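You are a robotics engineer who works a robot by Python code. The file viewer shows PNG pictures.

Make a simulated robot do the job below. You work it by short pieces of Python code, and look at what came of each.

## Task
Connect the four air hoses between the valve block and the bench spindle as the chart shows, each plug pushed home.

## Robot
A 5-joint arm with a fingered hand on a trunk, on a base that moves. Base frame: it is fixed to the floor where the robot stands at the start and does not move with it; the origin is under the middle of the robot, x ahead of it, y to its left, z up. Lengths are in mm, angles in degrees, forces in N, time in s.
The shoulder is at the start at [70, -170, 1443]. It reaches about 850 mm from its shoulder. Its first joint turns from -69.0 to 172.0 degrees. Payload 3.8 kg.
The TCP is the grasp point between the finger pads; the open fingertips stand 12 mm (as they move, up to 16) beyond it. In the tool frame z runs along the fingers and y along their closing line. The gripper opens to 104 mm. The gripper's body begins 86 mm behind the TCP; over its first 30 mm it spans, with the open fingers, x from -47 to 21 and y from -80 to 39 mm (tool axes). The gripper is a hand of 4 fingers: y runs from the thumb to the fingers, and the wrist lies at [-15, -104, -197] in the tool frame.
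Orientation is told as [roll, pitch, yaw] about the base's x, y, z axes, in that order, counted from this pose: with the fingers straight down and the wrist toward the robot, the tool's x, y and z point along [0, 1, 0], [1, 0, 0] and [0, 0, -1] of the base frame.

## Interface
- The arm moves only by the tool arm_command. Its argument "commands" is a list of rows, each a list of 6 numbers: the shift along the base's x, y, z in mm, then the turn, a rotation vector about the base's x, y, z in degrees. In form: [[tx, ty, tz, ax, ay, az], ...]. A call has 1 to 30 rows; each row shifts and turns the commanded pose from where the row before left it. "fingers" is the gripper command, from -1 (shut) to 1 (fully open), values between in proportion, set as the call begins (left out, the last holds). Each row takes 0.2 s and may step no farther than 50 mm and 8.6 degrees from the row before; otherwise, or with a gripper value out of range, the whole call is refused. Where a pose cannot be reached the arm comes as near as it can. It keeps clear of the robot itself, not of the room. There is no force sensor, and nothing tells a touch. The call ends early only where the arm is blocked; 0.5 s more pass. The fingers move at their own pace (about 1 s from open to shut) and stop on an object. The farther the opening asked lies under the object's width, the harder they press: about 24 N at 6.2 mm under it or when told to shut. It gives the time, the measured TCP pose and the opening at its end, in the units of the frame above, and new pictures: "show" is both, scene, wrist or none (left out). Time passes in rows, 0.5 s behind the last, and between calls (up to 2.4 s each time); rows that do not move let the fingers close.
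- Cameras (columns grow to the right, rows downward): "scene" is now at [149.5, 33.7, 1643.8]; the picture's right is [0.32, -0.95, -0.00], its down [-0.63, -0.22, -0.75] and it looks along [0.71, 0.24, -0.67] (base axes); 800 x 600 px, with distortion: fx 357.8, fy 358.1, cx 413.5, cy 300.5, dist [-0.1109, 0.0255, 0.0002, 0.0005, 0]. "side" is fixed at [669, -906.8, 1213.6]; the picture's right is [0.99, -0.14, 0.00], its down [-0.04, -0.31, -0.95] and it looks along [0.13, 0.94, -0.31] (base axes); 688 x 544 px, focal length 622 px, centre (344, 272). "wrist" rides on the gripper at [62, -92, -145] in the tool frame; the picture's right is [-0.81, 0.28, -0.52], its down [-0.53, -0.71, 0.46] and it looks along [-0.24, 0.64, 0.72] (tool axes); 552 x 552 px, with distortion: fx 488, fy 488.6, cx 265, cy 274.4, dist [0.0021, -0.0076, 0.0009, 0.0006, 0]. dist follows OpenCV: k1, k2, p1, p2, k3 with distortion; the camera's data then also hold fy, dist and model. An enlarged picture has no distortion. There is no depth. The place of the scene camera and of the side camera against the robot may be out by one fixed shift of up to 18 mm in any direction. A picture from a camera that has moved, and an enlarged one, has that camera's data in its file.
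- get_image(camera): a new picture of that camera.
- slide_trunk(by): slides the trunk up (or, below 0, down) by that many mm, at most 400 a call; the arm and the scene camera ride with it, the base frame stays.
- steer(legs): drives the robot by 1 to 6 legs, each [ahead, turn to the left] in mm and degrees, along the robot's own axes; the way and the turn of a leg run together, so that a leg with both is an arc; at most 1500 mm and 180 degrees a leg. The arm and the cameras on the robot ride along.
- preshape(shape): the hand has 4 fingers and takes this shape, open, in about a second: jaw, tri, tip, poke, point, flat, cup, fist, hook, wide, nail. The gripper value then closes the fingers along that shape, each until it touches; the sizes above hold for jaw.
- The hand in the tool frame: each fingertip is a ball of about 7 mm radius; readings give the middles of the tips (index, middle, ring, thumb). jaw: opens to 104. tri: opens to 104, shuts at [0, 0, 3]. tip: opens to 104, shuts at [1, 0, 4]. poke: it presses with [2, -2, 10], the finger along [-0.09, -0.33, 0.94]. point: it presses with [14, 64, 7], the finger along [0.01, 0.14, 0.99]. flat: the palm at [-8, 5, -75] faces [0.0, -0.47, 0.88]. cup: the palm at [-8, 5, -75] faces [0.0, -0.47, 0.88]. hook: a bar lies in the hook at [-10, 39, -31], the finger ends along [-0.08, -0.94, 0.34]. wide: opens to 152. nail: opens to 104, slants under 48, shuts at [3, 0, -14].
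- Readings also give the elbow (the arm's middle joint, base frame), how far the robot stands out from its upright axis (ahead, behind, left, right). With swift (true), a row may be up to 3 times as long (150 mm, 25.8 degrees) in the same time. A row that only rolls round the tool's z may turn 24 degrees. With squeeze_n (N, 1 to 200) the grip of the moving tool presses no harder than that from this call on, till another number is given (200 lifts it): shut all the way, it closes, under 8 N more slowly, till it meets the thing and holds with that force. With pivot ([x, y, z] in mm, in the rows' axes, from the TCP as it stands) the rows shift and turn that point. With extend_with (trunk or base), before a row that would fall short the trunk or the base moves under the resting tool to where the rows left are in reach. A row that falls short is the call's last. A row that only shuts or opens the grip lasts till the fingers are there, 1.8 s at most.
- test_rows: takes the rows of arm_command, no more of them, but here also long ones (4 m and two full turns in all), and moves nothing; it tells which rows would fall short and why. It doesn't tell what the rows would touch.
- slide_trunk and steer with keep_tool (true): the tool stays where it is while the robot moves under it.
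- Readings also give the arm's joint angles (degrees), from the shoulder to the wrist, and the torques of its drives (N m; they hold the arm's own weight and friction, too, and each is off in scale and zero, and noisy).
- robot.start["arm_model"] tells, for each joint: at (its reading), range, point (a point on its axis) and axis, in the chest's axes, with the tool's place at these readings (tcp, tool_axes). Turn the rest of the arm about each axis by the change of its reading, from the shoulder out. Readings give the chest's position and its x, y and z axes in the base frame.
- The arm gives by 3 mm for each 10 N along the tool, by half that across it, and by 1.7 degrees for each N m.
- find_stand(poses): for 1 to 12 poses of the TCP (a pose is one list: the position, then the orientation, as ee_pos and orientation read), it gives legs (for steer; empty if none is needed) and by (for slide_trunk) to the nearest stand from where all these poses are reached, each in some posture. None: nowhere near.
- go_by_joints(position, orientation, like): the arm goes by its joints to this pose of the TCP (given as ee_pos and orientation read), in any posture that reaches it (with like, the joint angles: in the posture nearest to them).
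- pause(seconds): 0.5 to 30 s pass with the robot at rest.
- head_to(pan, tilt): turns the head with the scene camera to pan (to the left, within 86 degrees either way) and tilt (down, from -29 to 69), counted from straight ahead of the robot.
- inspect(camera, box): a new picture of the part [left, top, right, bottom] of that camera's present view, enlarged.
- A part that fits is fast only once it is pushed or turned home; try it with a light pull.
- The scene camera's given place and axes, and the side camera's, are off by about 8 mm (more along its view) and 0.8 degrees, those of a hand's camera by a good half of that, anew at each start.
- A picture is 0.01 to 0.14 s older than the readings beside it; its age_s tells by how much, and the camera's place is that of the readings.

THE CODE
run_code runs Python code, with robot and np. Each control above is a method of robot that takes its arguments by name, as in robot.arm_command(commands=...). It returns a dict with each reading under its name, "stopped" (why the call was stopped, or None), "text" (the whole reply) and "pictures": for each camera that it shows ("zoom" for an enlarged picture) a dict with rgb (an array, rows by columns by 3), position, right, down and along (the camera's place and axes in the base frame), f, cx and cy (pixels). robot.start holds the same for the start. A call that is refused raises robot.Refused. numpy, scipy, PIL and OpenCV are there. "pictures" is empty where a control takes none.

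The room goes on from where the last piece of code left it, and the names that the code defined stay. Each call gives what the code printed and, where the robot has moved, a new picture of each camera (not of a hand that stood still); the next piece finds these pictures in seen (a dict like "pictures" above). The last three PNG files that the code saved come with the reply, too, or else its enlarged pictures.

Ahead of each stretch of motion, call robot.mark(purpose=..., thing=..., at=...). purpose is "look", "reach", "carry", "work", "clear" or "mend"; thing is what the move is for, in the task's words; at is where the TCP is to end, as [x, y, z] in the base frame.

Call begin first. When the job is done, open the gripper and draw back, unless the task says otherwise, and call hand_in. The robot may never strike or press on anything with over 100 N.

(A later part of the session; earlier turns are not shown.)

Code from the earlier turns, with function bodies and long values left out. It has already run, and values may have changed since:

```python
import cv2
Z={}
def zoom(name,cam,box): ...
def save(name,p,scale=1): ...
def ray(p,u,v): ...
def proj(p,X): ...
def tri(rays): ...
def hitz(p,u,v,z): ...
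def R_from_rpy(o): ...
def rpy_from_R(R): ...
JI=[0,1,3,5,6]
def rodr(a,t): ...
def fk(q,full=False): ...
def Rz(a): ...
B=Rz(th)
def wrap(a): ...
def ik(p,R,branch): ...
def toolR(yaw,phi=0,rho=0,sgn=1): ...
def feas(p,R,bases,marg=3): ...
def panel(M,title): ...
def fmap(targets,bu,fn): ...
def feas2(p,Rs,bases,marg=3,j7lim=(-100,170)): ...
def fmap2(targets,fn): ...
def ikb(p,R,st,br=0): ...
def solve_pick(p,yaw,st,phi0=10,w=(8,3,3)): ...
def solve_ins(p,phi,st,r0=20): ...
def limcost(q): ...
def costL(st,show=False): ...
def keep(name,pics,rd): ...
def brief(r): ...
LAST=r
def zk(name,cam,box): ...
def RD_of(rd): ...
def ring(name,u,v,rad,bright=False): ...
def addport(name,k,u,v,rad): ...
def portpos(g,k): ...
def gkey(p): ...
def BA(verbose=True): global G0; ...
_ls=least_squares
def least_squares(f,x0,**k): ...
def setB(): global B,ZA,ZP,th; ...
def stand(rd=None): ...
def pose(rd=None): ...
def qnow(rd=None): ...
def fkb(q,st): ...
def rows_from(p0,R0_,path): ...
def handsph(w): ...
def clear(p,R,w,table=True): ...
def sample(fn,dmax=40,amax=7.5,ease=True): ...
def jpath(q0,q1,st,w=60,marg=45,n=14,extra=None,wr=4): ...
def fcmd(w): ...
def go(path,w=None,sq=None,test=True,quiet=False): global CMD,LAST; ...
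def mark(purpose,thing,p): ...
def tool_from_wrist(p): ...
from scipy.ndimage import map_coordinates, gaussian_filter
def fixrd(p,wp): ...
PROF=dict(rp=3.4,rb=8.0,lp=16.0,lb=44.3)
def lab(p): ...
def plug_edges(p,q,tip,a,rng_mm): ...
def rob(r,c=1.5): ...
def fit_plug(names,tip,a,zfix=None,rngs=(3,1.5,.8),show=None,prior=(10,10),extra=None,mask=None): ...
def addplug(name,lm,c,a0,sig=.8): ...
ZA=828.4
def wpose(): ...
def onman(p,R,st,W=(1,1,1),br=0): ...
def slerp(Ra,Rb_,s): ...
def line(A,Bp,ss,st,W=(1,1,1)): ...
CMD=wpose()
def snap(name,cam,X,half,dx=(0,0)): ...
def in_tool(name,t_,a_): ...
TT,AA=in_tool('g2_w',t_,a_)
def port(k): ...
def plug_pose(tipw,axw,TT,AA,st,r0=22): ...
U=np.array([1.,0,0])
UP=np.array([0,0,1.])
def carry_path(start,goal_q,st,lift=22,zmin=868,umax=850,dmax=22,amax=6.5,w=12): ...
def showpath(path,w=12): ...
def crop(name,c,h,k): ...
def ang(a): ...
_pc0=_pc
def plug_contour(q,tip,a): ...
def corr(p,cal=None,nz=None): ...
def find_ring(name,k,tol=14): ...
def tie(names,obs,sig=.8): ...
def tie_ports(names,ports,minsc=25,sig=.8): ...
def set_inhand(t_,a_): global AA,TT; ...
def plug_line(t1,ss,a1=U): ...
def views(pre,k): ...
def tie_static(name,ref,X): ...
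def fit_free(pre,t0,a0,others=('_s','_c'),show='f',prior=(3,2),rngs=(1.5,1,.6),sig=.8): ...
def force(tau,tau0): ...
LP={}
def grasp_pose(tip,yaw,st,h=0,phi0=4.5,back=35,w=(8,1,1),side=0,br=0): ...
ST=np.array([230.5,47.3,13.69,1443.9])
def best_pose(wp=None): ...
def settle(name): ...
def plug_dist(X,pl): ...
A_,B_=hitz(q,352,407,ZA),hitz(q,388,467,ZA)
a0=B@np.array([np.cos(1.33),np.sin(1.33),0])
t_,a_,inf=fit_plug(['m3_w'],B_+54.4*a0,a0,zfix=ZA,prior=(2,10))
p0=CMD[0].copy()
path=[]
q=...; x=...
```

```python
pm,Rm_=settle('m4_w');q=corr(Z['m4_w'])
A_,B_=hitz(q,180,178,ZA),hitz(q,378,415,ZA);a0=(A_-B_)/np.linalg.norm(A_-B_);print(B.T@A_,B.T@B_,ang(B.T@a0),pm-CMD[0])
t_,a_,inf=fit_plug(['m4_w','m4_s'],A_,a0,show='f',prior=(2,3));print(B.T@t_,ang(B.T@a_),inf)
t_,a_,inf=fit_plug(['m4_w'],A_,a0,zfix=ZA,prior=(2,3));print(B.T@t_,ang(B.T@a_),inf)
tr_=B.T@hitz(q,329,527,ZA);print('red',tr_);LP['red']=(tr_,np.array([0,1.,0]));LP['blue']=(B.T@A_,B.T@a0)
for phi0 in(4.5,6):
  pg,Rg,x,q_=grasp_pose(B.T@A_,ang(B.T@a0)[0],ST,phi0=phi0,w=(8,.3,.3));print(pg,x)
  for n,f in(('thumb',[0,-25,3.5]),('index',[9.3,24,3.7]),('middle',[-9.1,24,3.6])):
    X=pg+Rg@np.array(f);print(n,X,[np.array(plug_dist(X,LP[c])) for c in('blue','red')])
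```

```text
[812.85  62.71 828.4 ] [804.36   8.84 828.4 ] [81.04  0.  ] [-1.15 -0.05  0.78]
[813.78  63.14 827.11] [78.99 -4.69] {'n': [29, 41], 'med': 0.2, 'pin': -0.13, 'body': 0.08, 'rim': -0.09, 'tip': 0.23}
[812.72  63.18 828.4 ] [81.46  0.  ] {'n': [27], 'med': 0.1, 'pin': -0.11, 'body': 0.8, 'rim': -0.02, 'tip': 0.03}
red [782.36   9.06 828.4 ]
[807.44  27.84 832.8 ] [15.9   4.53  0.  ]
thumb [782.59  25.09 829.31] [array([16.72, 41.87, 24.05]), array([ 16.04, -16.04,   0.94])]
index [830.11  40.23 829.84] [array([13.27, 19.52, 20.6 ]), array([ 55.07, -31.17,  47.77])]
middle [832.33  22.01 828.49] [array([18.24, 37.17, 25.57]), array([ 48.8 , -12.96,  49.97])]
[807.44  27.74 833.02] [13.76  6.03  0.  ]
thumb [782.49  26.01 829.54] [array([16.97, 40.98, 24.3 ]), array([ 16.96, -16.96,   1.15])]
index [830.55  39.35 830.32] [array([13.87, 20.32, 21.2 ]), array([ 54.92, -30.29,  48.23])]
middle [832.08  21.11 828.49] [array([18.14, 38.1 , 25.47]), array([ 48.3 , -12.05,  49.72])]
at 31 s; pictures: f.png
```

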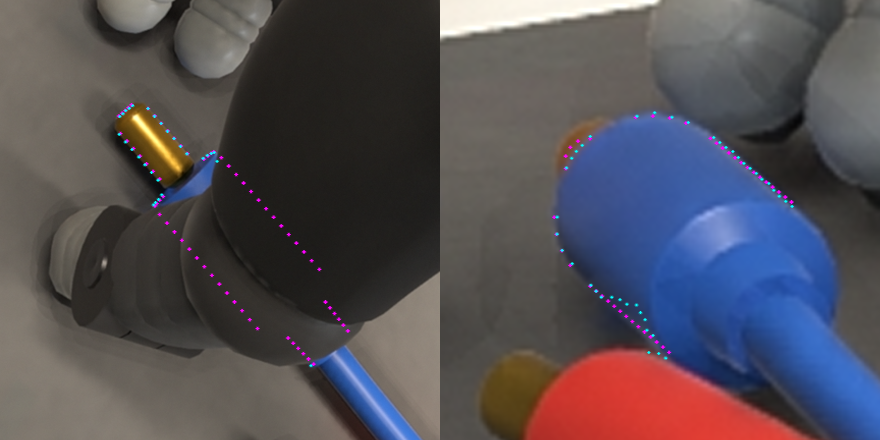

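```python
pg,Rg,x,q_=grasp_pose(B.T@A_,ang(B.T@a0)[0],ST,phi0=4.5,w=(8,.3,.3),h=.6,side=-1)
off=np.array([-1.1,0,.7])
mark('mend','blue hose, left plug',pg)
r=go(line(CMD,(pg-off,Rg),[.25,.7,1],ST))
snap('m5_w','wrist',CMD[0]+[0,6,-5],42);snap('m5_s','side',CMD[0]-[0,0,-5],50);
pm,Rm_=settle('m5_w')
t_,a_,inf=fit_plug(['m5_w','m5_s'],A_,a0,show='f',prior=(2,5));print(B.T@t_,ang(B.T@a_),inf)
tt,aa=Rm_.T@(B.T@t_-pm),Rm_.T@B.T@a_;print(pm,tt,aa,tt-aa*tt[0]/aa[0],tt[0]/aa[0])
```

```text
t 32.3 pos [805.66  28.98 833.8 ] err [-1.89  0.98  1.1 ] rot err [ 0.31 -0.17 -0.17] w 34.9
  tips [[7.7, 24.9, 4.8], [-9.1, 23.8, 3.6], [-24.7, -6.4, -54.8], [0.3, -25.2, 3.5]] q [ 13.2   0.4  64.3 -40.    8.5] tau [10.9   0.55  6.07  0.61  0.02] st [ 229.79   47.5    13.69 1443.5 ]
[812.91  61.99 826.51] [ 73.03 -12.66] {'n': [58, 37], 'med': 0.14, 'pin': -0.11, 'body': 0.13, 'rim': 0.35, 'tip': -0.22}
[805.06  28.86 833.  ] [31.32 11.69  9.14] [0.87 0.39 0.29] [ 0.  -2.4 -1.4] 35.9280511260308
at 32 s; pictures: scene, wrist, side, f.png
```

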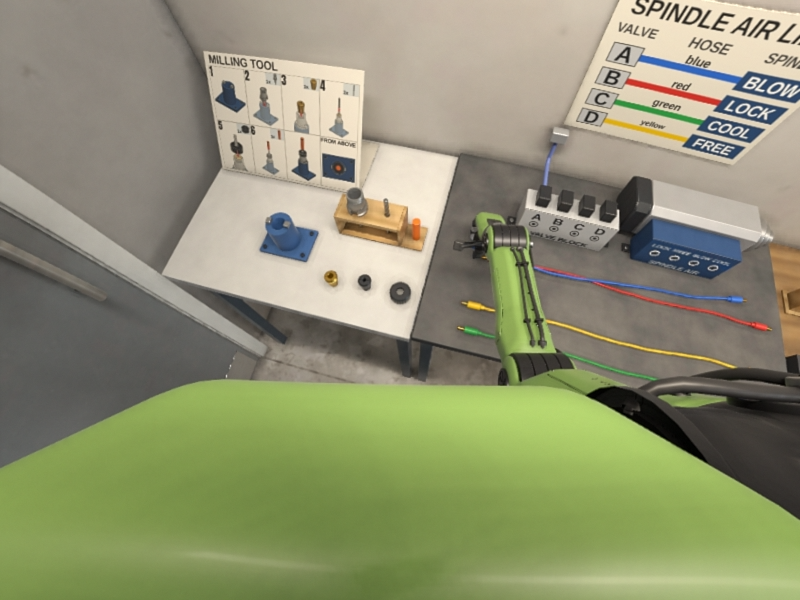

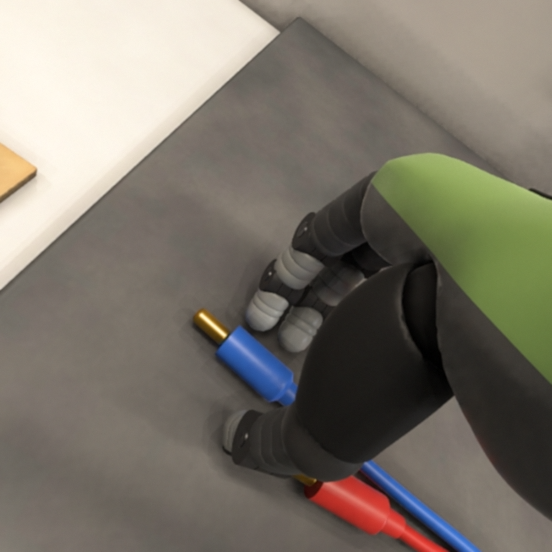

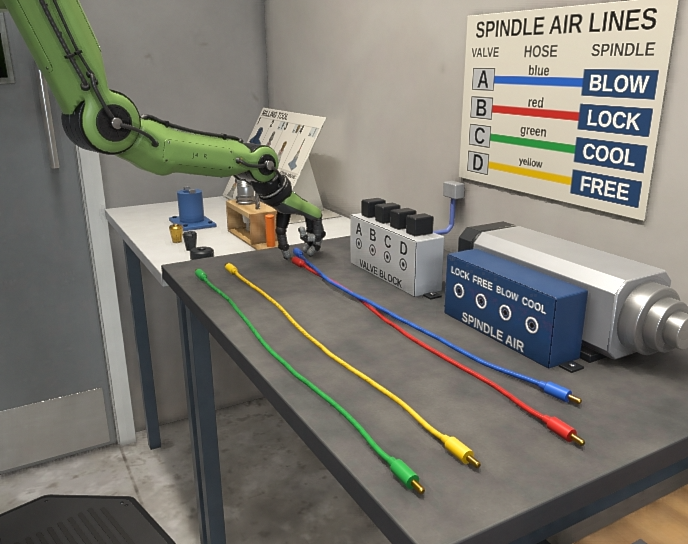

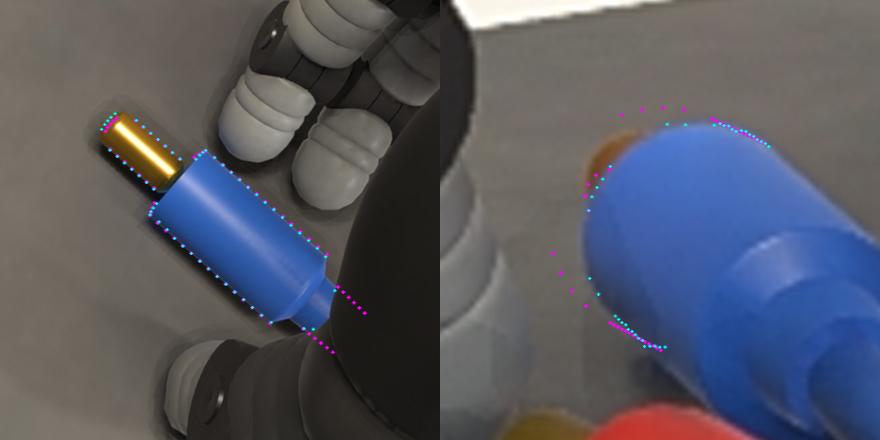

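```python
t1,a1_,inf=fit_plug(['m5_w'],A_,a0,zfix=ZA,prior=(2,3));print(B.T@t1,ang(B.T@a1_),inf)
Z['m5_w']['dpos0']=Z['m5_w']['dpos'].copy();Z['m5_s']['dpos']=B@np.array([0,.2,.47])
t_,a_=fit_free('m5',t1,a1_,others=('_s',),prior=(1.5,2.5),rngs=(1.5,1,.6));print(B.T@t_,ang(B.T@a_))
save('c',np.hstack([crop('m5_s',proj(corr(Z['m5_s']),t1-35*a1_)[0],90,3),crop('g1_s',(340,305),90,3)]))
```

```text
[811.86  63.3  828.4 ] [81.45 -0.01] {'n': [60], 'med': 0.11, 'pin': -0.1, 'body': -0.12, 'rim': 0.02, 'tip': -0.03}
  n [60, 41] wrist shift [ 1.48 -0.67  0.25] sd [0.11 0.7  0.26 0.39 0.53]
[813.78  62.8  828.1 ] [78.74 -3.91]
at 32 s; pictures: f.png, c.png
```

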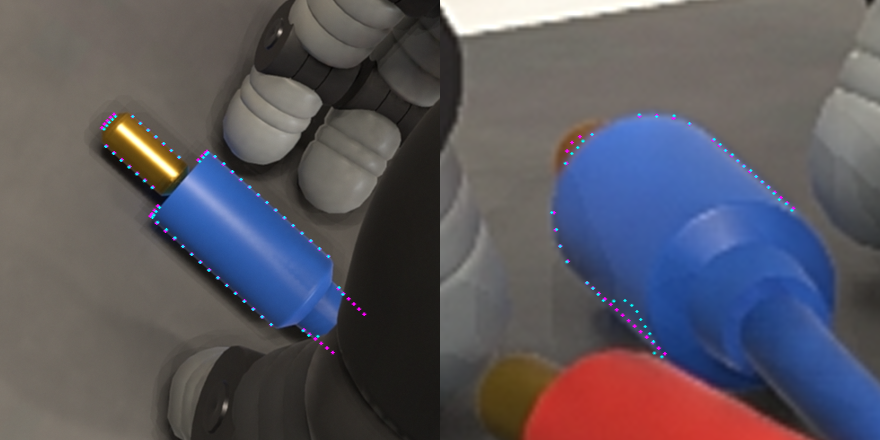

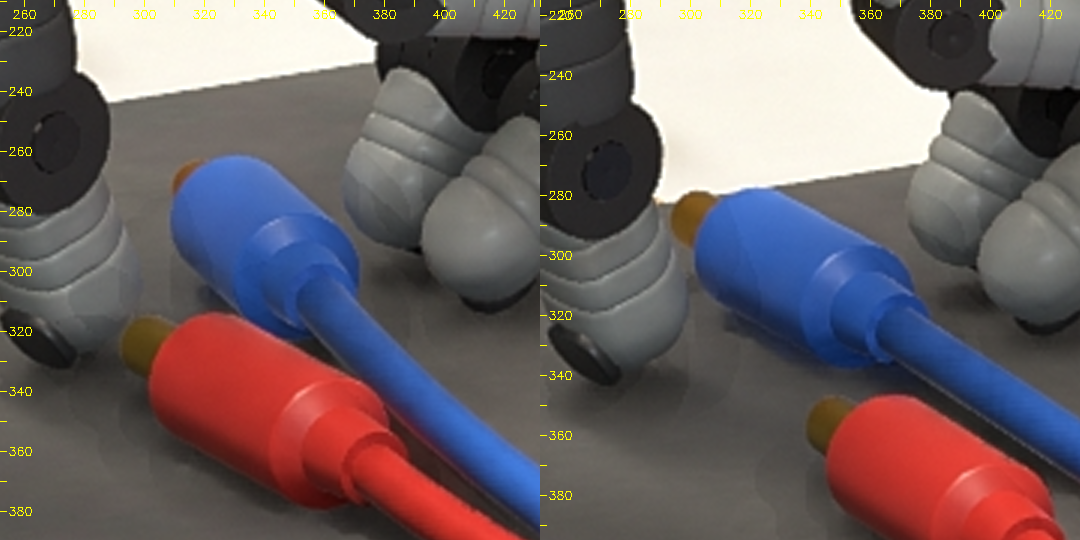

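```python
tau0=np.array(LAST['joint torques'])[JI]
P1=(CMD[0]+[0.5,-.3,-3.0],CMD[1]);P1=(P1[0],onman(*P1,ST))
mark('mend','blue hose, left plug',P1[0])
r=go([P1]*4,w=0,sq=7)
print('force',force(np.array(LAST['joint torques'])[JI],tau0))
snap('m6_w','wrist',CMD[0]+[0,10,-5],36);snap('m6_s','side',CMD[0]-[0,0,-5],50);
pm,Rm_=settle('m6_w')
t_,a_,inf=fit_plug(['m6_w'],B@(pm+Rm_@np.array([35,0,7])),B@np.array([0,1.,0]),zfix=ZA,prior=(4,10),rngs=(5,3,1.5,.8),show='f');print(B.T@t_,ang(B.T@a_),inf)
tt,aa=Rm_.T@(B.T@t_-pm),Rm_.T@B.T@a_;print(pm,tt,aa,tt-aa*tt[0]/aa[0],tt[0]/aa[0])
```

```text
t 33.6 pos [808.08  28.57 832.8 ] err [0.03 0.87 3.1 ] rot err [ 0.28 -0.57 -0.15] w 12.3
  tips [[9.3, 15.4, 4.1], [-9.0, 11.0, 3.7], [-24.7, -6.4, -54.8], [1.1, -16.3, 2.6]] q [ 13.5   0.5  63.4 -39.1   8.5] tau [ 8.52  0.17  3.78 -0.07 -0.05] st [ 229.2    47.62   13.69 1443.6 ]
force [ 1.38  1.03 -7.08]
[809.9   64.03 828.4 ] [85.01 -0.  ] {'n': [50], 'med': 0.09, 'pin': -0.12, 'body': -0.07, 'rim': 0.05, 'tip': 0.01}
[808.32  28.51 832.68] [34.61  5.76  7.18] [0.98 0.21 0.08] [ 0.   -1.52  4.27] 35.48952195138918
at 34 s; pictures: scene, wrist, side, f.png
```

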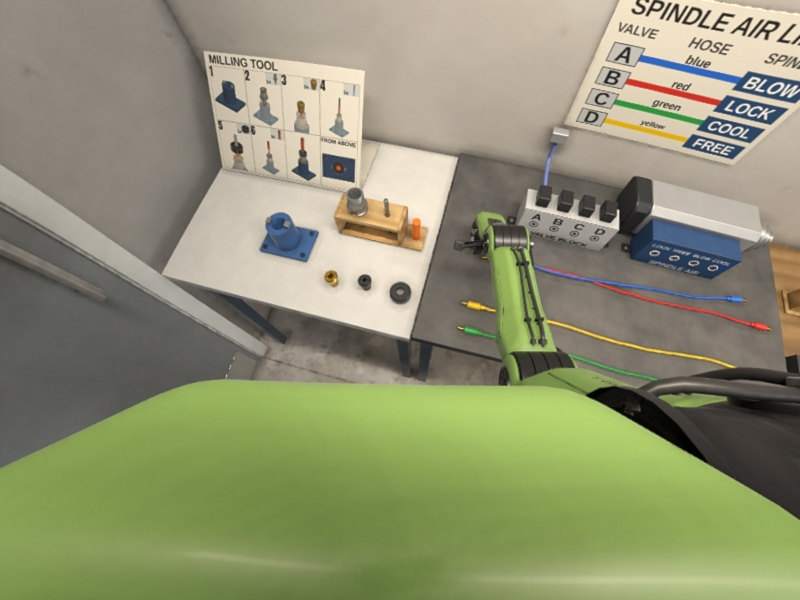

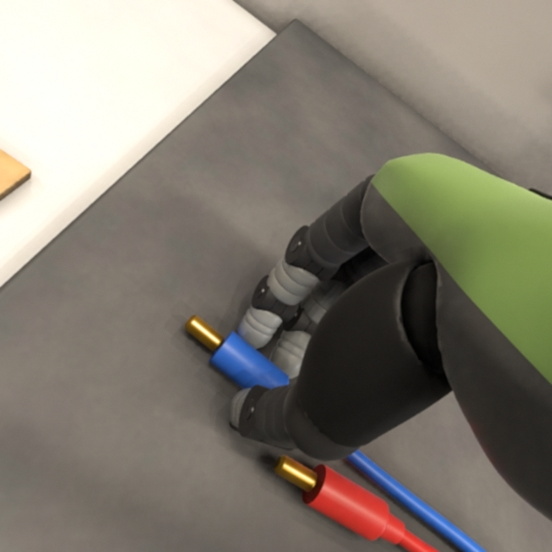

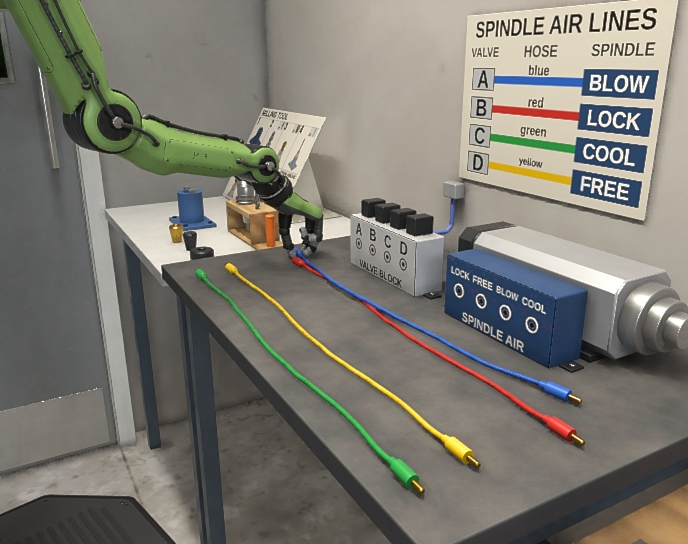

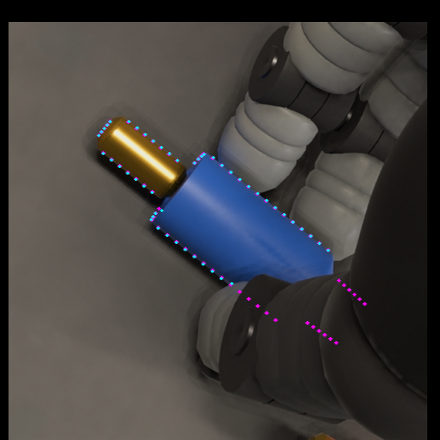

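```python
p0=CMD[0].copy();path=[]
for du,dv,dz in((0,0,8),(-4,0,18),(-16,.5,23),(-32,1,23),(-46,1.5,18),(-51,2,9),(-52,2,3.8)):
    p=p0+[du,dv,dz];x,q,res,cc=solve_pick(p,95,ST,4.5,(20,.3,.3));path.append((p,toolR(95+x[0],x[1],x[2])))
print(95+x[0])
mark('mend','blue hose, left plug',path[-1][0])
r=go(path)
r=go([CMD]*1,w=27)
snap('m7_w','wrist',CMD[0]+[0,10,-5],40);snap('m7_s','side',CMD[0]-[0,0,-5],50);
def lying(name,yaw=None,guess=None):
    pm,Rm_=settle(name)
    t0=pm+Rm_@np.array([35,0,7]) if guess is None else guess[0];t0=np.array([t0[0],t0[1],ZA]);a0=Rm_[:,0]*[1,1,0] if guess is None else guess[1]
    t_,a_,inf=fit_plug([name],B@t0,B@a0,zfix=ZA,prior=(5,12),rngs=(6,4,3,1.5,.8),show='f')
    tt,aa=Rm_.T@(B.T@t_-pm),Rm_.T@B.T@a_
    print('plug',B.T@t_,ang(B.T@a_),inf);print('hand',pm,'off',pm-CMD[0],'| in hand: skew',round(np.degrees(np.arcsin(aa[1])),1),'at x=0',tt-aa*tt[0]/aa[0],'s',round(tt[0]/aa[0],1))
    return B.T@t_,B.T@a_,pm,Rm_
tb,ab,pm,Rm_=lying('m7_w')
```

```text
98.85505505147155
t 35.5 pos [754.59  30.29 833.7 ] err [-1.46  0.59  0.2 ] rot err [ 0.46 -0.33 -0.15] w 11.3
  tips [[8.9, 12.4, 3.7], [-8.1, 11.1, 3.2], [-25.3, -4.6, -63.9], [0.0, -13.3, 4.0]] q [  3.8  -0.8  76.3 -42.4   6.4] tau [9.26 0.52 6.25 0.66 0.02] st [ 229.83   47.59   13.69 1443.5 ]
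t 36.8 pos [754.89  29.95 834.  ] err [-1.16  0.26  0.5 ] rot err [ 0.46 -0.33 -0.15] w 26.7
  tips [[9.4, 19.7, 4.5], [-8.1, 20.8, 3.9], [-25.0, -8.3, -57.0], [0.0, -20.8, 2.7]] q [  3.8  -0.8  76.3 -42.5   6.5] tau [8.81 0.03 6.24 0.68 0.  ] st [ 229.92   47.55   13.69 1443.5 ]
plug [750.18  65.75 828.4 ] [94.4 -0. ] {'n': [58], 'med': 0.1, 'pin': -0.1, 'body': -0.03, 'rim': 0.31, 'tip': 0.0}
hand [754.33  30.1  833.97] off [-1.72  0.4   0.47] | in hand: skew 4.2 at x=0 [ 0.   -1.41  5.57] s 35.5
at 37 s; pictures: scene, wrist, side, f.png
```

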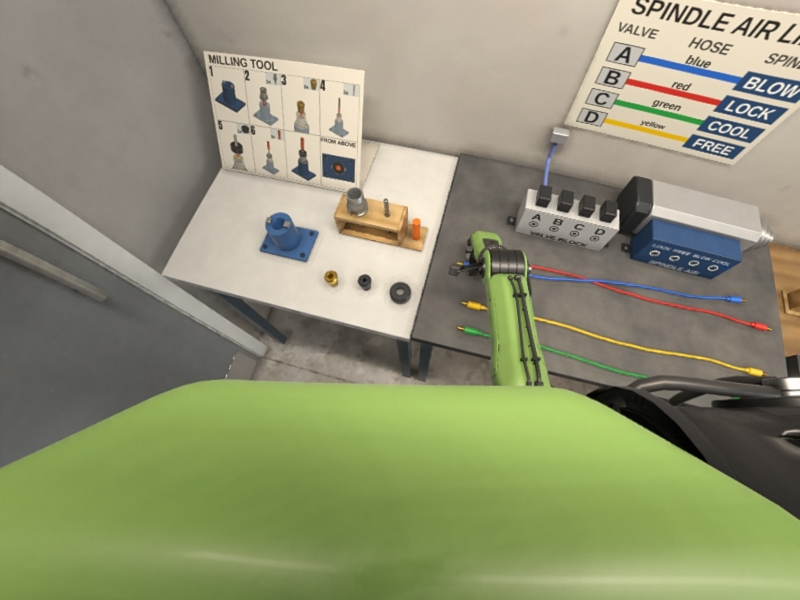

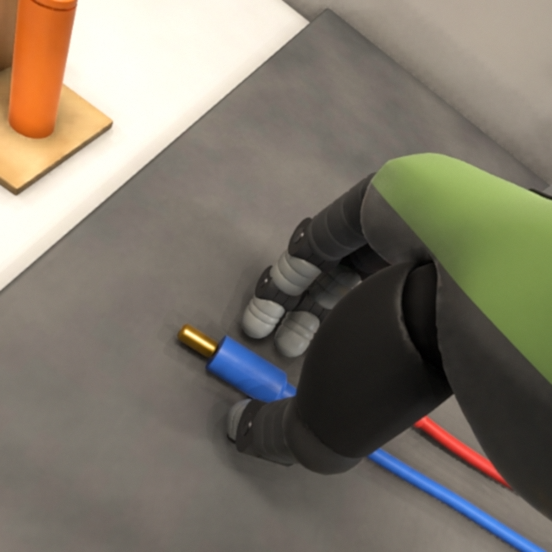

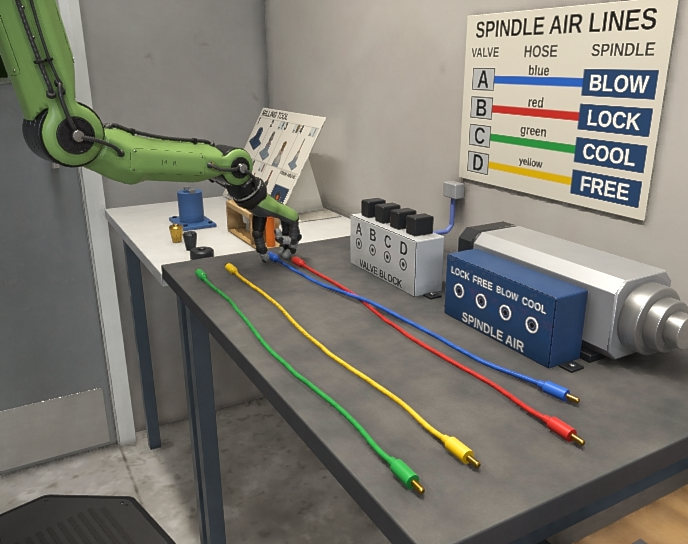

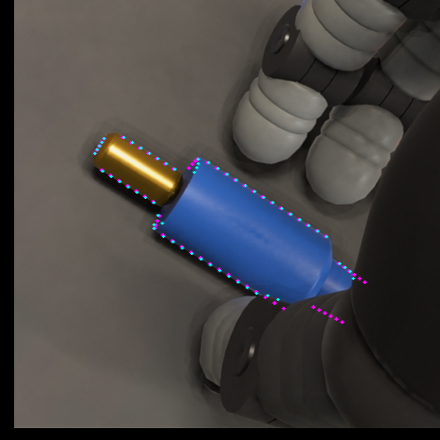

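```python
tau0=np.array(LAST['joint torques'])[JI]
P1=CMD[0]+[-1.0,.5,-4.2];P1=(P1,onman(P1,CMD[1],ST))
mark('reach','blue hose, left plug',P1[0])
r=go([P1]*4,w=0,sq=12)
print('force',force(np.array(LAST['joint torques'])[JI],tau0))
snap('m8_w','wrist',CMD[0]+[0,10,-3],36)
tb,ab,pm,Rm_=lying('m8_w')
```

```text
t 38.0 pos [755.39  30.4  832.2 ] err [0.33 0.21 2.9 ] rot err [ 0.25 -0.57 -0.28] w 10.7
  tips [[8.9, 10.7, 4.3], [-9.2, 10.6, 3.1], [-25.0, -8.2, -56.3], [-0.2, -15.7, 2.5]] q [  4.2  -0.9  75.5 -41.9   6.4] tau [ 5.45 -0.1   4.41 -0.09 -0.04] st [ 229.55   47.7    13.7  1443.6 ]
force [-3.82 -0.64 -2.1 ]
plug [747.1   64.23 828.4 ] [100.05   0.  ] {'n': [48], 'med': 0.11, 'pin': -0.12, 'body': -0.03, 'rim': -0.11, 'tip': 0.26}
hand [754.96  29.82 832.36] off [-0.09 -0.37  3.06] | in hand: skew -1.4 at x=0 [ 0.   -1.79  3.95] s 34.9
at 38 s; pictures: scene, wrist, side, f.png
```

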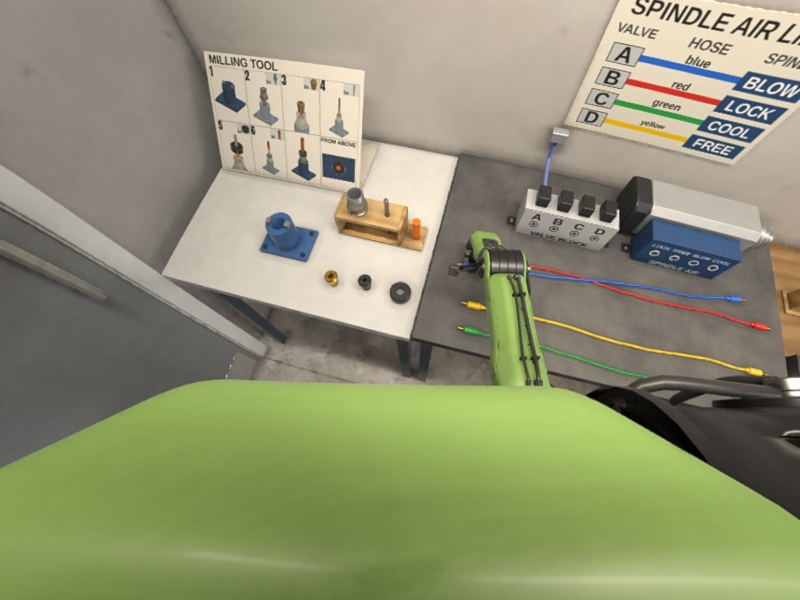

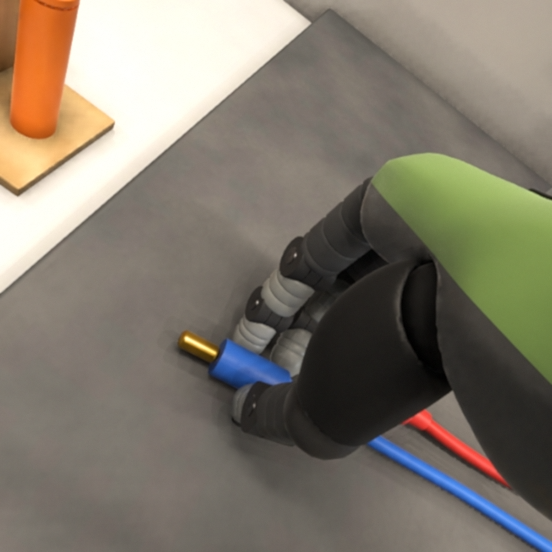

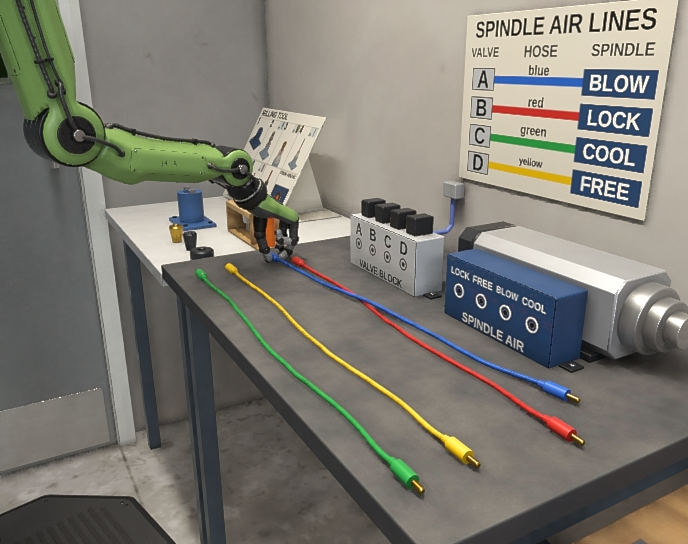

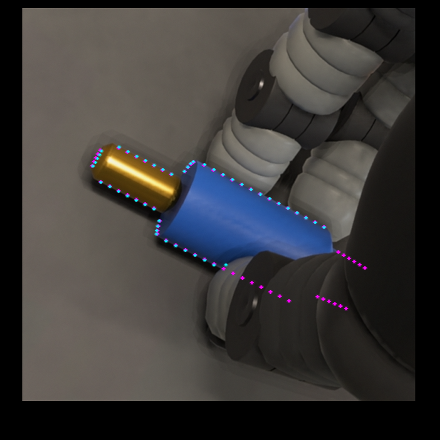

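```python
OFF=np.array([-1.4,.3,.3])
def set_from_table(tb,ab,pm,Rm_):
    global TT,AA
    TT=Rm_.T@(tb-pm);AA=Rm_.T@ab
set_from_table(tb,ab,pm,Rm_)
pp,Rp,rho,qp=plug_pose(port('A')-24*U-OFF,U,TT,AA,ST);print(pp,rho,qp)
path=carry_path(CMD,qp,ST,lift=26,umax=857,dmax=26,amax=7.5);path[-1]=(pp,Rp);print(len(path),min(clear(p,R,12) for p,R in path[2:]),[round(p[2]) for p,R in path])
mark('carry','blue hose plug to valve port A',pp)
r=go(path)
views('b1','A')
```

```text
[820.72 -96.94 873.17] 27.28545126026069 [ 24.66  11.26  58.77 -82.54 102.73]
17 26.544481926223966 [837, 855, 860, 867, 871, 873, 874, 873, 872, 871, 870, 869, 869, 869, 870, 872, 873]
t 42.0 pos [820.28 -96.83 874.2 ] err [-0.44  0.11  1.03] rot err [-0.04 -0.15 -0.2 ] w 9.0
  tips [[8.5, 9.5, 4.4], [-8.7, 11.3, 3.5], [-24.2, -5.4, -65.9], [-0.6, -13.6, 3.5]] q [ 24.2  11.3  60.  -83.2 103. ] tau [13.02  4.05  5.88 -0.04  0.01] st [ 229.98   47.42   13.69 1443.5 ]
at 42 s; pictures: scene, wrist, side, 203_zoom.png, 205_zoom.png, 208_zoom.png
```

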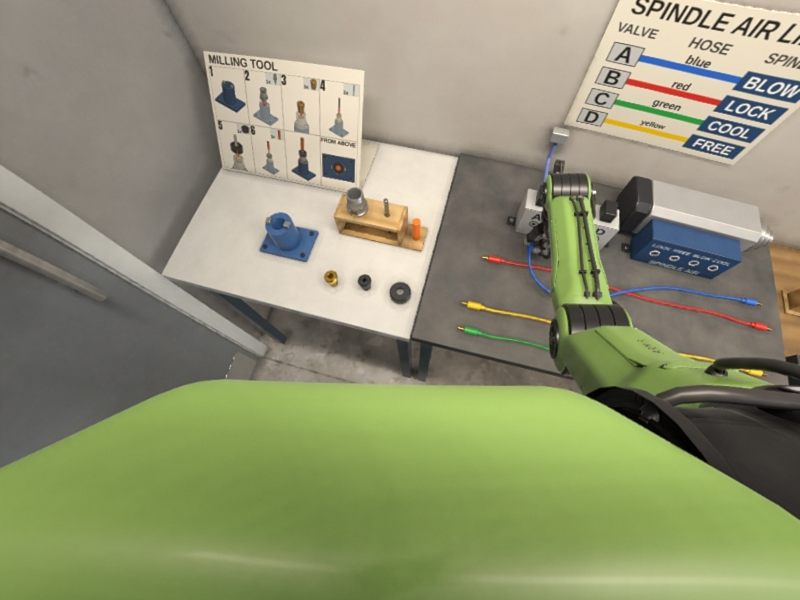

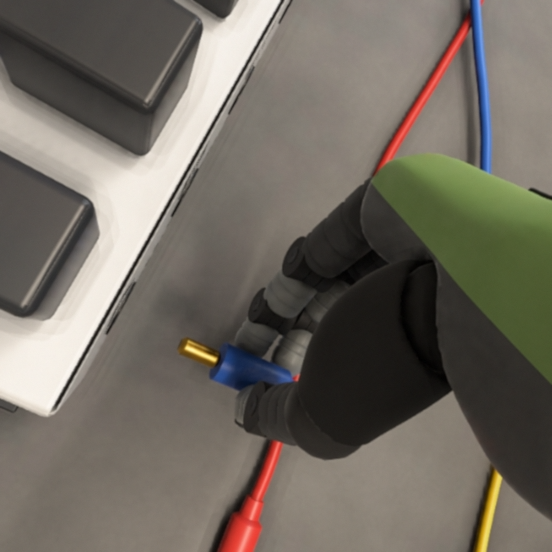

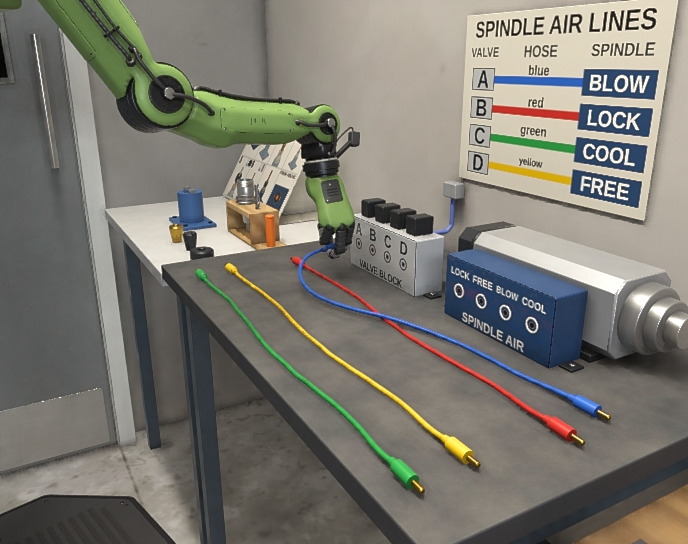

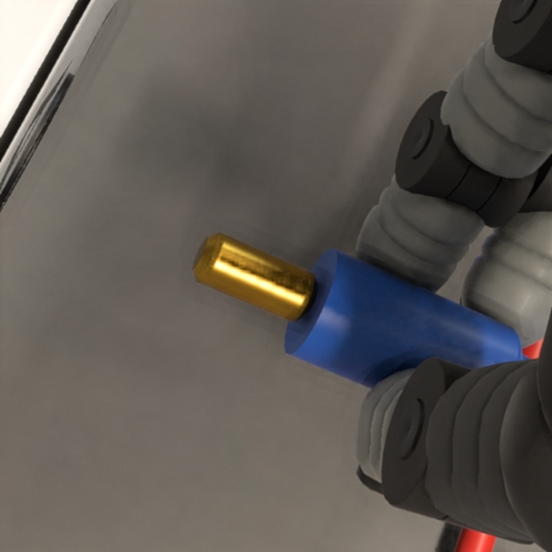

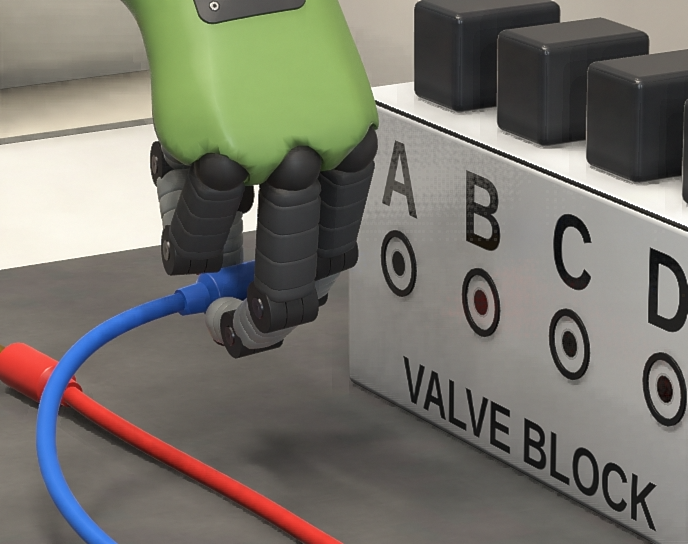

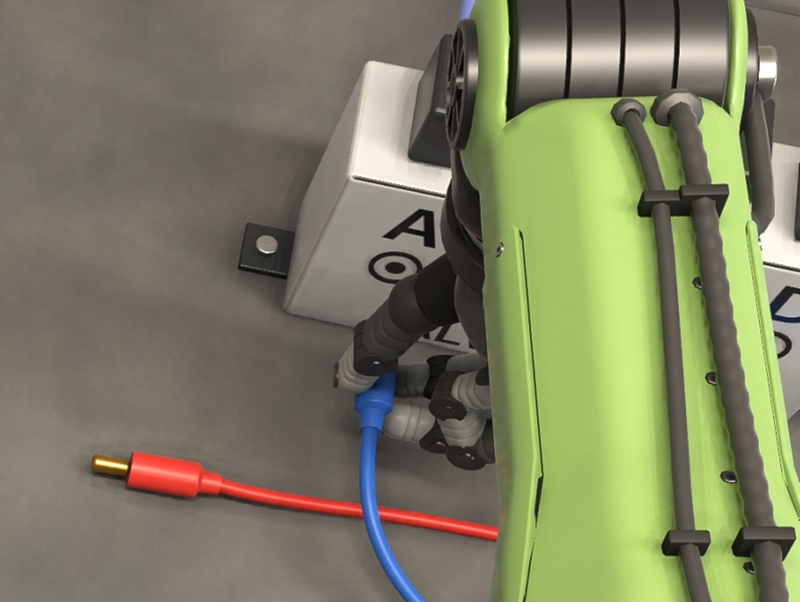

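```python
tie_ports(['b1_c'],'A');tie_ports(['b1_s'],'ABC')
pm,Rm_=settle('b1_w');Z['b1_w']['dpos0']=Z['b1_w']['dpos'].copy()
t0=B@(pm+Rm_@TT);a0=B@Rm_@AA;print(B.T@t0-port('A'),ang(B.T@a0))
t_,a_=fit_free('b1',t0,a0,prior=(3,3),rngs=(2,1.2,.8,.6),sig=.6);print(B.T@t_-port('A'),ang(B.T@a_))
tt,aa=Rm_.T@(B.T@t_-pm-B.T@(Z['b1_w']['dpos']-Z['b1_w']['dpos0'])),Rm_.T@B.T@a_;print(tt,aa,tt-aa*tt[0]/aa[0])
snap('b1_s6','side',B.T@(t_-45*a_),10);snap('b1_c6','scene',B.T@(t_-45*a_),10);snap('b1_w6','wrist',B.T@(t_-14*a_),10)
save('c',np.hstack([crop('b1_s6',(344,272),50,6),crop('b1_c6',(400,300),50,6)]));save('d',Z['b1_w6'],1.5)
```

```text
b1_c A 81 [ 0.01 -1.26]
  tie [-0.38 -0.12 -0.25] [0.  0.2]
   b1_s A 100 [0.25 1.54]
   b1_s B 108 [0.41 1.64]
   b1_s C 121 [0.43 1.64]
  tie [-0.01  0.19  0.46] [ 0.2 -0.  -0.1 -0.1 -0.1 -0. ]
[-24.02  -0.58   0.16] [-0.2   0.16]
  n [47, 20, 22] wrist shift [-0.02  0.39  0.35] sd [0.55 0.27 0.24 0.15 0.31]
[-24.99   2.06   2.92] [3.01 3.51]
[33.84 -5.72  5.6 ] [ 0.99 -0.1   0.05] [ 0.   -2.29  3.75]
at 42 s; pictures: f.png, c.png, d.png
```

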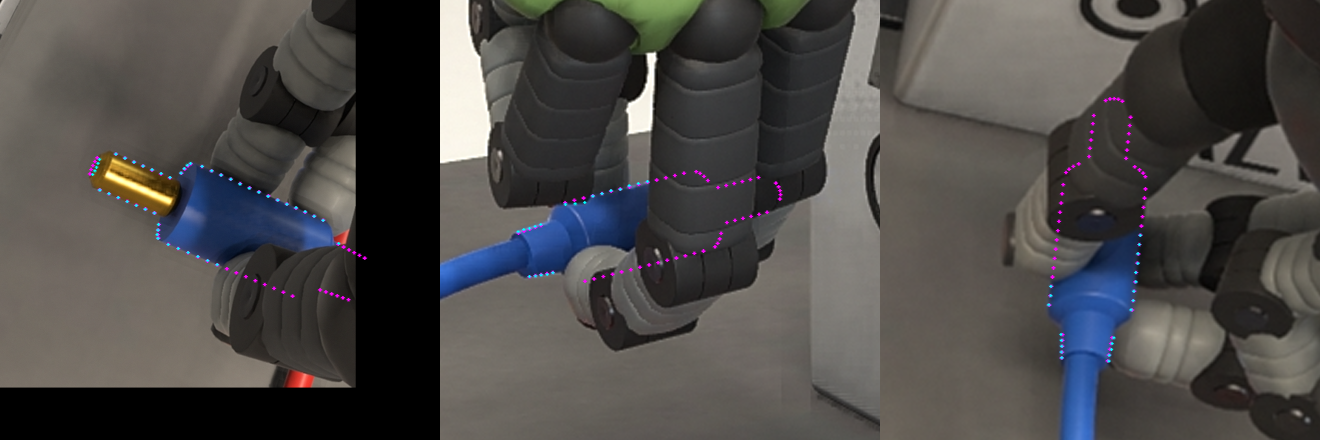

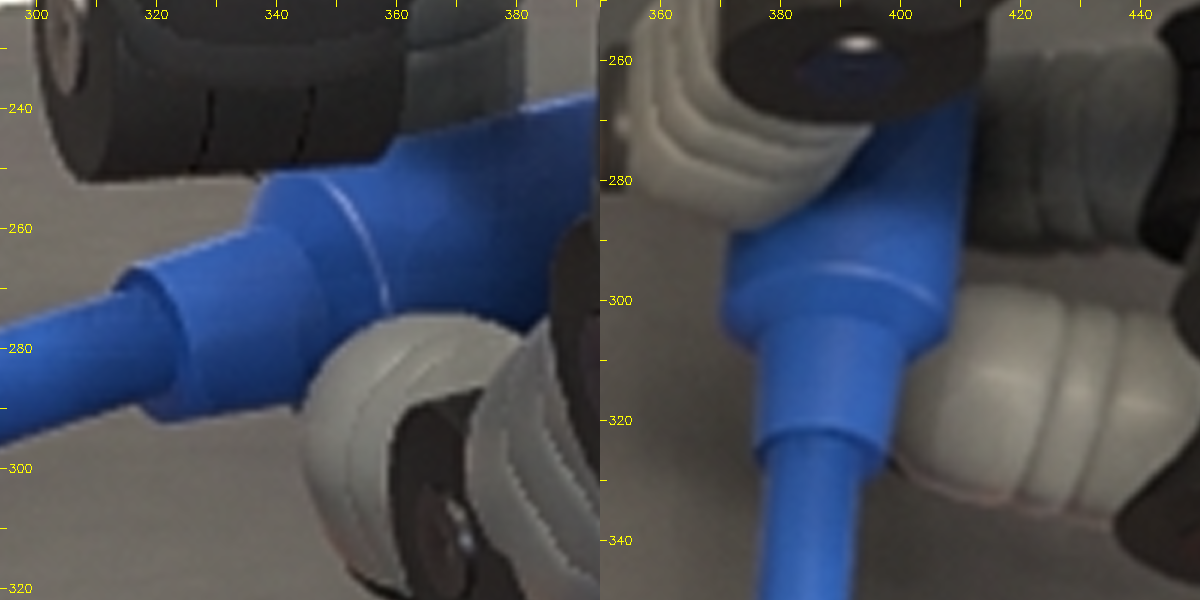

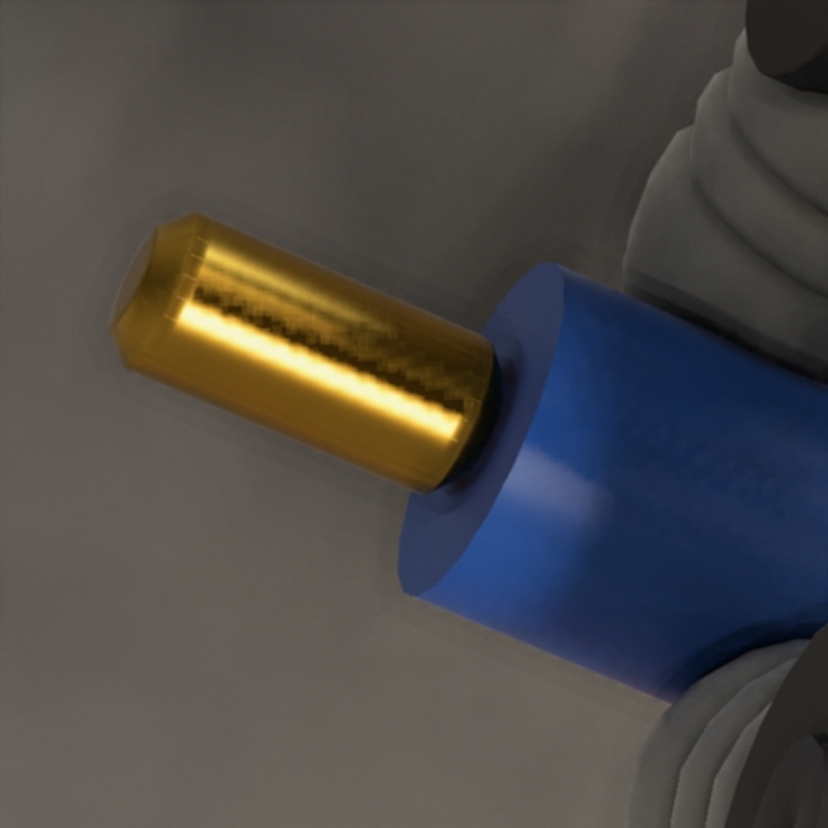

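```python
PROF.update(rb=7.35,rp=3.45)
def fine_edges(p,q,tip,a,rng_mm=.45):
    """wrist close-up: whole front rim, pin sides, body sides; strongest step along the normal"""
    P0_,e1,e2=_pc0(q,tip,a);rb,rp,lp=PROF['rb'],PROF['rp'],PROF['lp'];pts=[]
    for t_ in np.linspace(0,2*np.pi,72,endpoint=False):
        y,z=rb*np.sin(t_),rb*np.cos(t_)
        if z>0 or abs(y)>rp+.9: pts.append((lp,y,z,1,0,0))
    for s in np.linspace(3,13,10): pts+=[(s,rp,0,0,1,0),(s,-rp,0,0,-1,0)]
    for s in np.linspace(17.5,31,12): pts+=[(s,rb,.3,0,1,0),(s,-rb,.3,0,-1,0)]
    P=np.array(pts);X=tip-P[:,:1]*a+P[:,1:2]*e1+P[:,2:3]*e2;uv=proj(q,X);L=lab(p);H,W=L.shape[:2];out=[]
    for i,(x,u) in enumerate(zip(X,uv)):
        tg=a if P[i,3]==0 else np.cross(a,P[i,1]*e1+P[i,2]*e2)/rb
        tt=proj(q,x+.05*tg)[0]-u;n=np.array([tt[1],-tt[0]])/np.linalg.norm(tt);t2=tt/np.linalg.norm(tt)
        sc_=q['f']/((x-q['position'])@q['along']);r_=rng_mm*sc_
        ts=np.arange(-r_-1,r_+1,.25);pp=u+ts[:,None]*n
        if pp.min()<3 or pp[:,0].max()>W-4 or pp[:,1].max()>H-4: continue
        v=sum(np.stack([map_coordinates(L[...,k],[pp[:,1]+o*t2[1],pp[:,0]+o*t2[0]],order=1) for k in range(3)],1) for o in(-1,0,1))/3
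        v[:,0]*=2;g=gaussian_filter(np.linalg.norm(np.gradient(v,axis=0),axis=1),2)*4;j=int(np.argmax(g))
        if 3<j<len(ts)-4 and g[j]>1.2:
            w_=np.maximum(g[max(0,j-6):j+7]-g[j]*.5,0);jj=(w_*np.arange(max(0,j-6),max(0,j-6)+len(w_))).sum()/w_.sum()
            out.append((P[i],n,u+np.interp(jj,np.arange(len(ts)),ts)*n,sc_))
    return out
def edge_res(q,e,t_,a_):
    _,e1,e2=_pc0(q,t_,a_);P=np.array([k[0] for k in e]);uv=proj(q,t_-P[:,:1]*a_+P[:,1:2]*e1+P[:,2:3]*e2)
    return ((uv-np.array([k[2] for k in e]))*np.array([k[1] for k in e])).sum(1)/np.array([k[3] for k in e])
def draw(name,q,e,tip,a,size=440):
    _,e1,e2=_pc0(q,tip,a);P=np.array([k[0] for k in e]);uv=proj(q,tip-P[:,:1]*a+P[:,1:2]*e1+P[:,2:3]*e2)
    c=(uv.min(0)+uv.max(0))/2;h=int(np.abs(uv-c).max()*1.25+8);k=size/(2*h)
    M=np.array([[k,0,size/2-k*c[0]],[0,k,size/2-k*c[1]]]);im=cv2.warpAffine(Z[name]['rgb'],M,(size,size),flags=cv2.INTER_CUBIC)
    for u in uv: cv2.circle(im,tuple(np.round((u*k+M[:,2])*8).astype(int)),10,(255,0,255),-1,cv2.LINE_AA,3)
    for z in e: cv2.circle(im,tuple(np.round((z[2]*k+M[:,2])*8).astype(int)),7,(0,255,255),-1,cv2.LINE_AA,3)
    return im
def fine_wrist(name,tip,a,show='g'):
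    q=corr(Z[name]);t0=tip.copy()
    for rg in(.9,.5,.3):
        e=fine_edges(Z[name],q,tip,a,rg);b1=np.cross(a,UP);b1/=np.linalg.norm(b1);b2=np.cross(b1,a)
        def mk(x):
            aa=a+np.radians(x[3])*b1+np.radians(x[4])*b2;return tip+x[:3],aa/np.linalg.norm(aa)
        s=_ls(lambda x:np.r_[rob(edge_res(q,e,*mk(x-1))/(.2*rg)),(mk(x-1)[0]-t0)/5],np.ones(5));tip,a=mk(s.x-1)
    if show: save(show,draw(name,q,e,tip,a,600))
    r=edge_res(q,e,tip,a);print('  fine n',len(e),'med',round(float(np.median(np.abs(r))),3),'sd',np.sqrt(np.diag(np.linalg.inv(s.jac.T@s.jac))))
    return tip,a
Z['b1_w6']['dpos']=Z['b1_w']['dpos'].copy()
for n in('b1_w6','b1_w'):
    t2,a2=fine_wrist(n,t_,a_,show='g'+n);print(B.T@t2-port('A'),ang(B.T@a2))
# check on plugs that lie flat, and on the earlier held one
for n in('m5_w','m7_w','g1_w'):
    t1,a1_,inf=fit_plug([n],*({'m5_w':(B@np.array([811.9,63.3,ZA]),B@np.array([.149,.989,0])),'m7_w':(B@np.array([750.2,65.7,ZA]),B@np.array([-.077,.997,0])),'g1_w':(B@np.array([813,93.2,ZA]),B@np.array([-.035,1,0]))}[n]),zfix=ZA)
    t2,a2=fine_wrist(n,t1,a1_,show=None);print(n,B.T@t2,ang(B.T@a2))
t2,a2=fine_wrist('a1_w2',B@(port('A')+[-31.46,2,-.33]),B@np.array([.997,.069,.025]),show=None);print('a1',B.T@t2-port('A'),ang(B.T@a2))
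t2,a2=fine_wrist('a2_w',B@(port('A')+[-4.88,.37,1.02]),B@np.array([1,.009,.021]),show=None);print('a2',B.T@t2-port('A'),ang(B.T@a2))
```

```text
fine n 95 med 0.017 sd [0.05 0.04 0.28 0.07 0.13]
[-24.97   2.05   2.63] [2.9  3.26]
  fine n 95 med 0.025 sd [0.05 0.03 0.28 0.07 0.13]
[-25.06   1.96   1.82] [2.81 3.27]
  fine n 101 med 0.041 sd [0.18 0.03 0.28 0.08 0.11]
m5_w [812.86  62.86 829.38] [80.12 -2.06]
  fine n 98 med 0.022 sd [0.15 0.03 0.24 0.08 0.1 ]
m7_w [749.58  66.15 829.44] [93.99 -0.44]
  fine n 85 med 0.039 sd [0.16 0.04 0.27 0.1  0.14]
g1_w [812.96  93.1  828.41] [89.67 -4.04]
  fine n 93 med 0.027 sd [0.03 0.03 0.34 0.07 0.12]
a1 [-31.44   1.9   -0.48] [3.74 2.15]
  fine n 75 med 0.068 sd [0.06 0.04 0.47 0.08 0.2 ]
a2 [-4.77  0.33 -4.9 ] [ 0.45 -6.18]
at 42 s; pictures: gb1_w6.png, gb1_w.png
```

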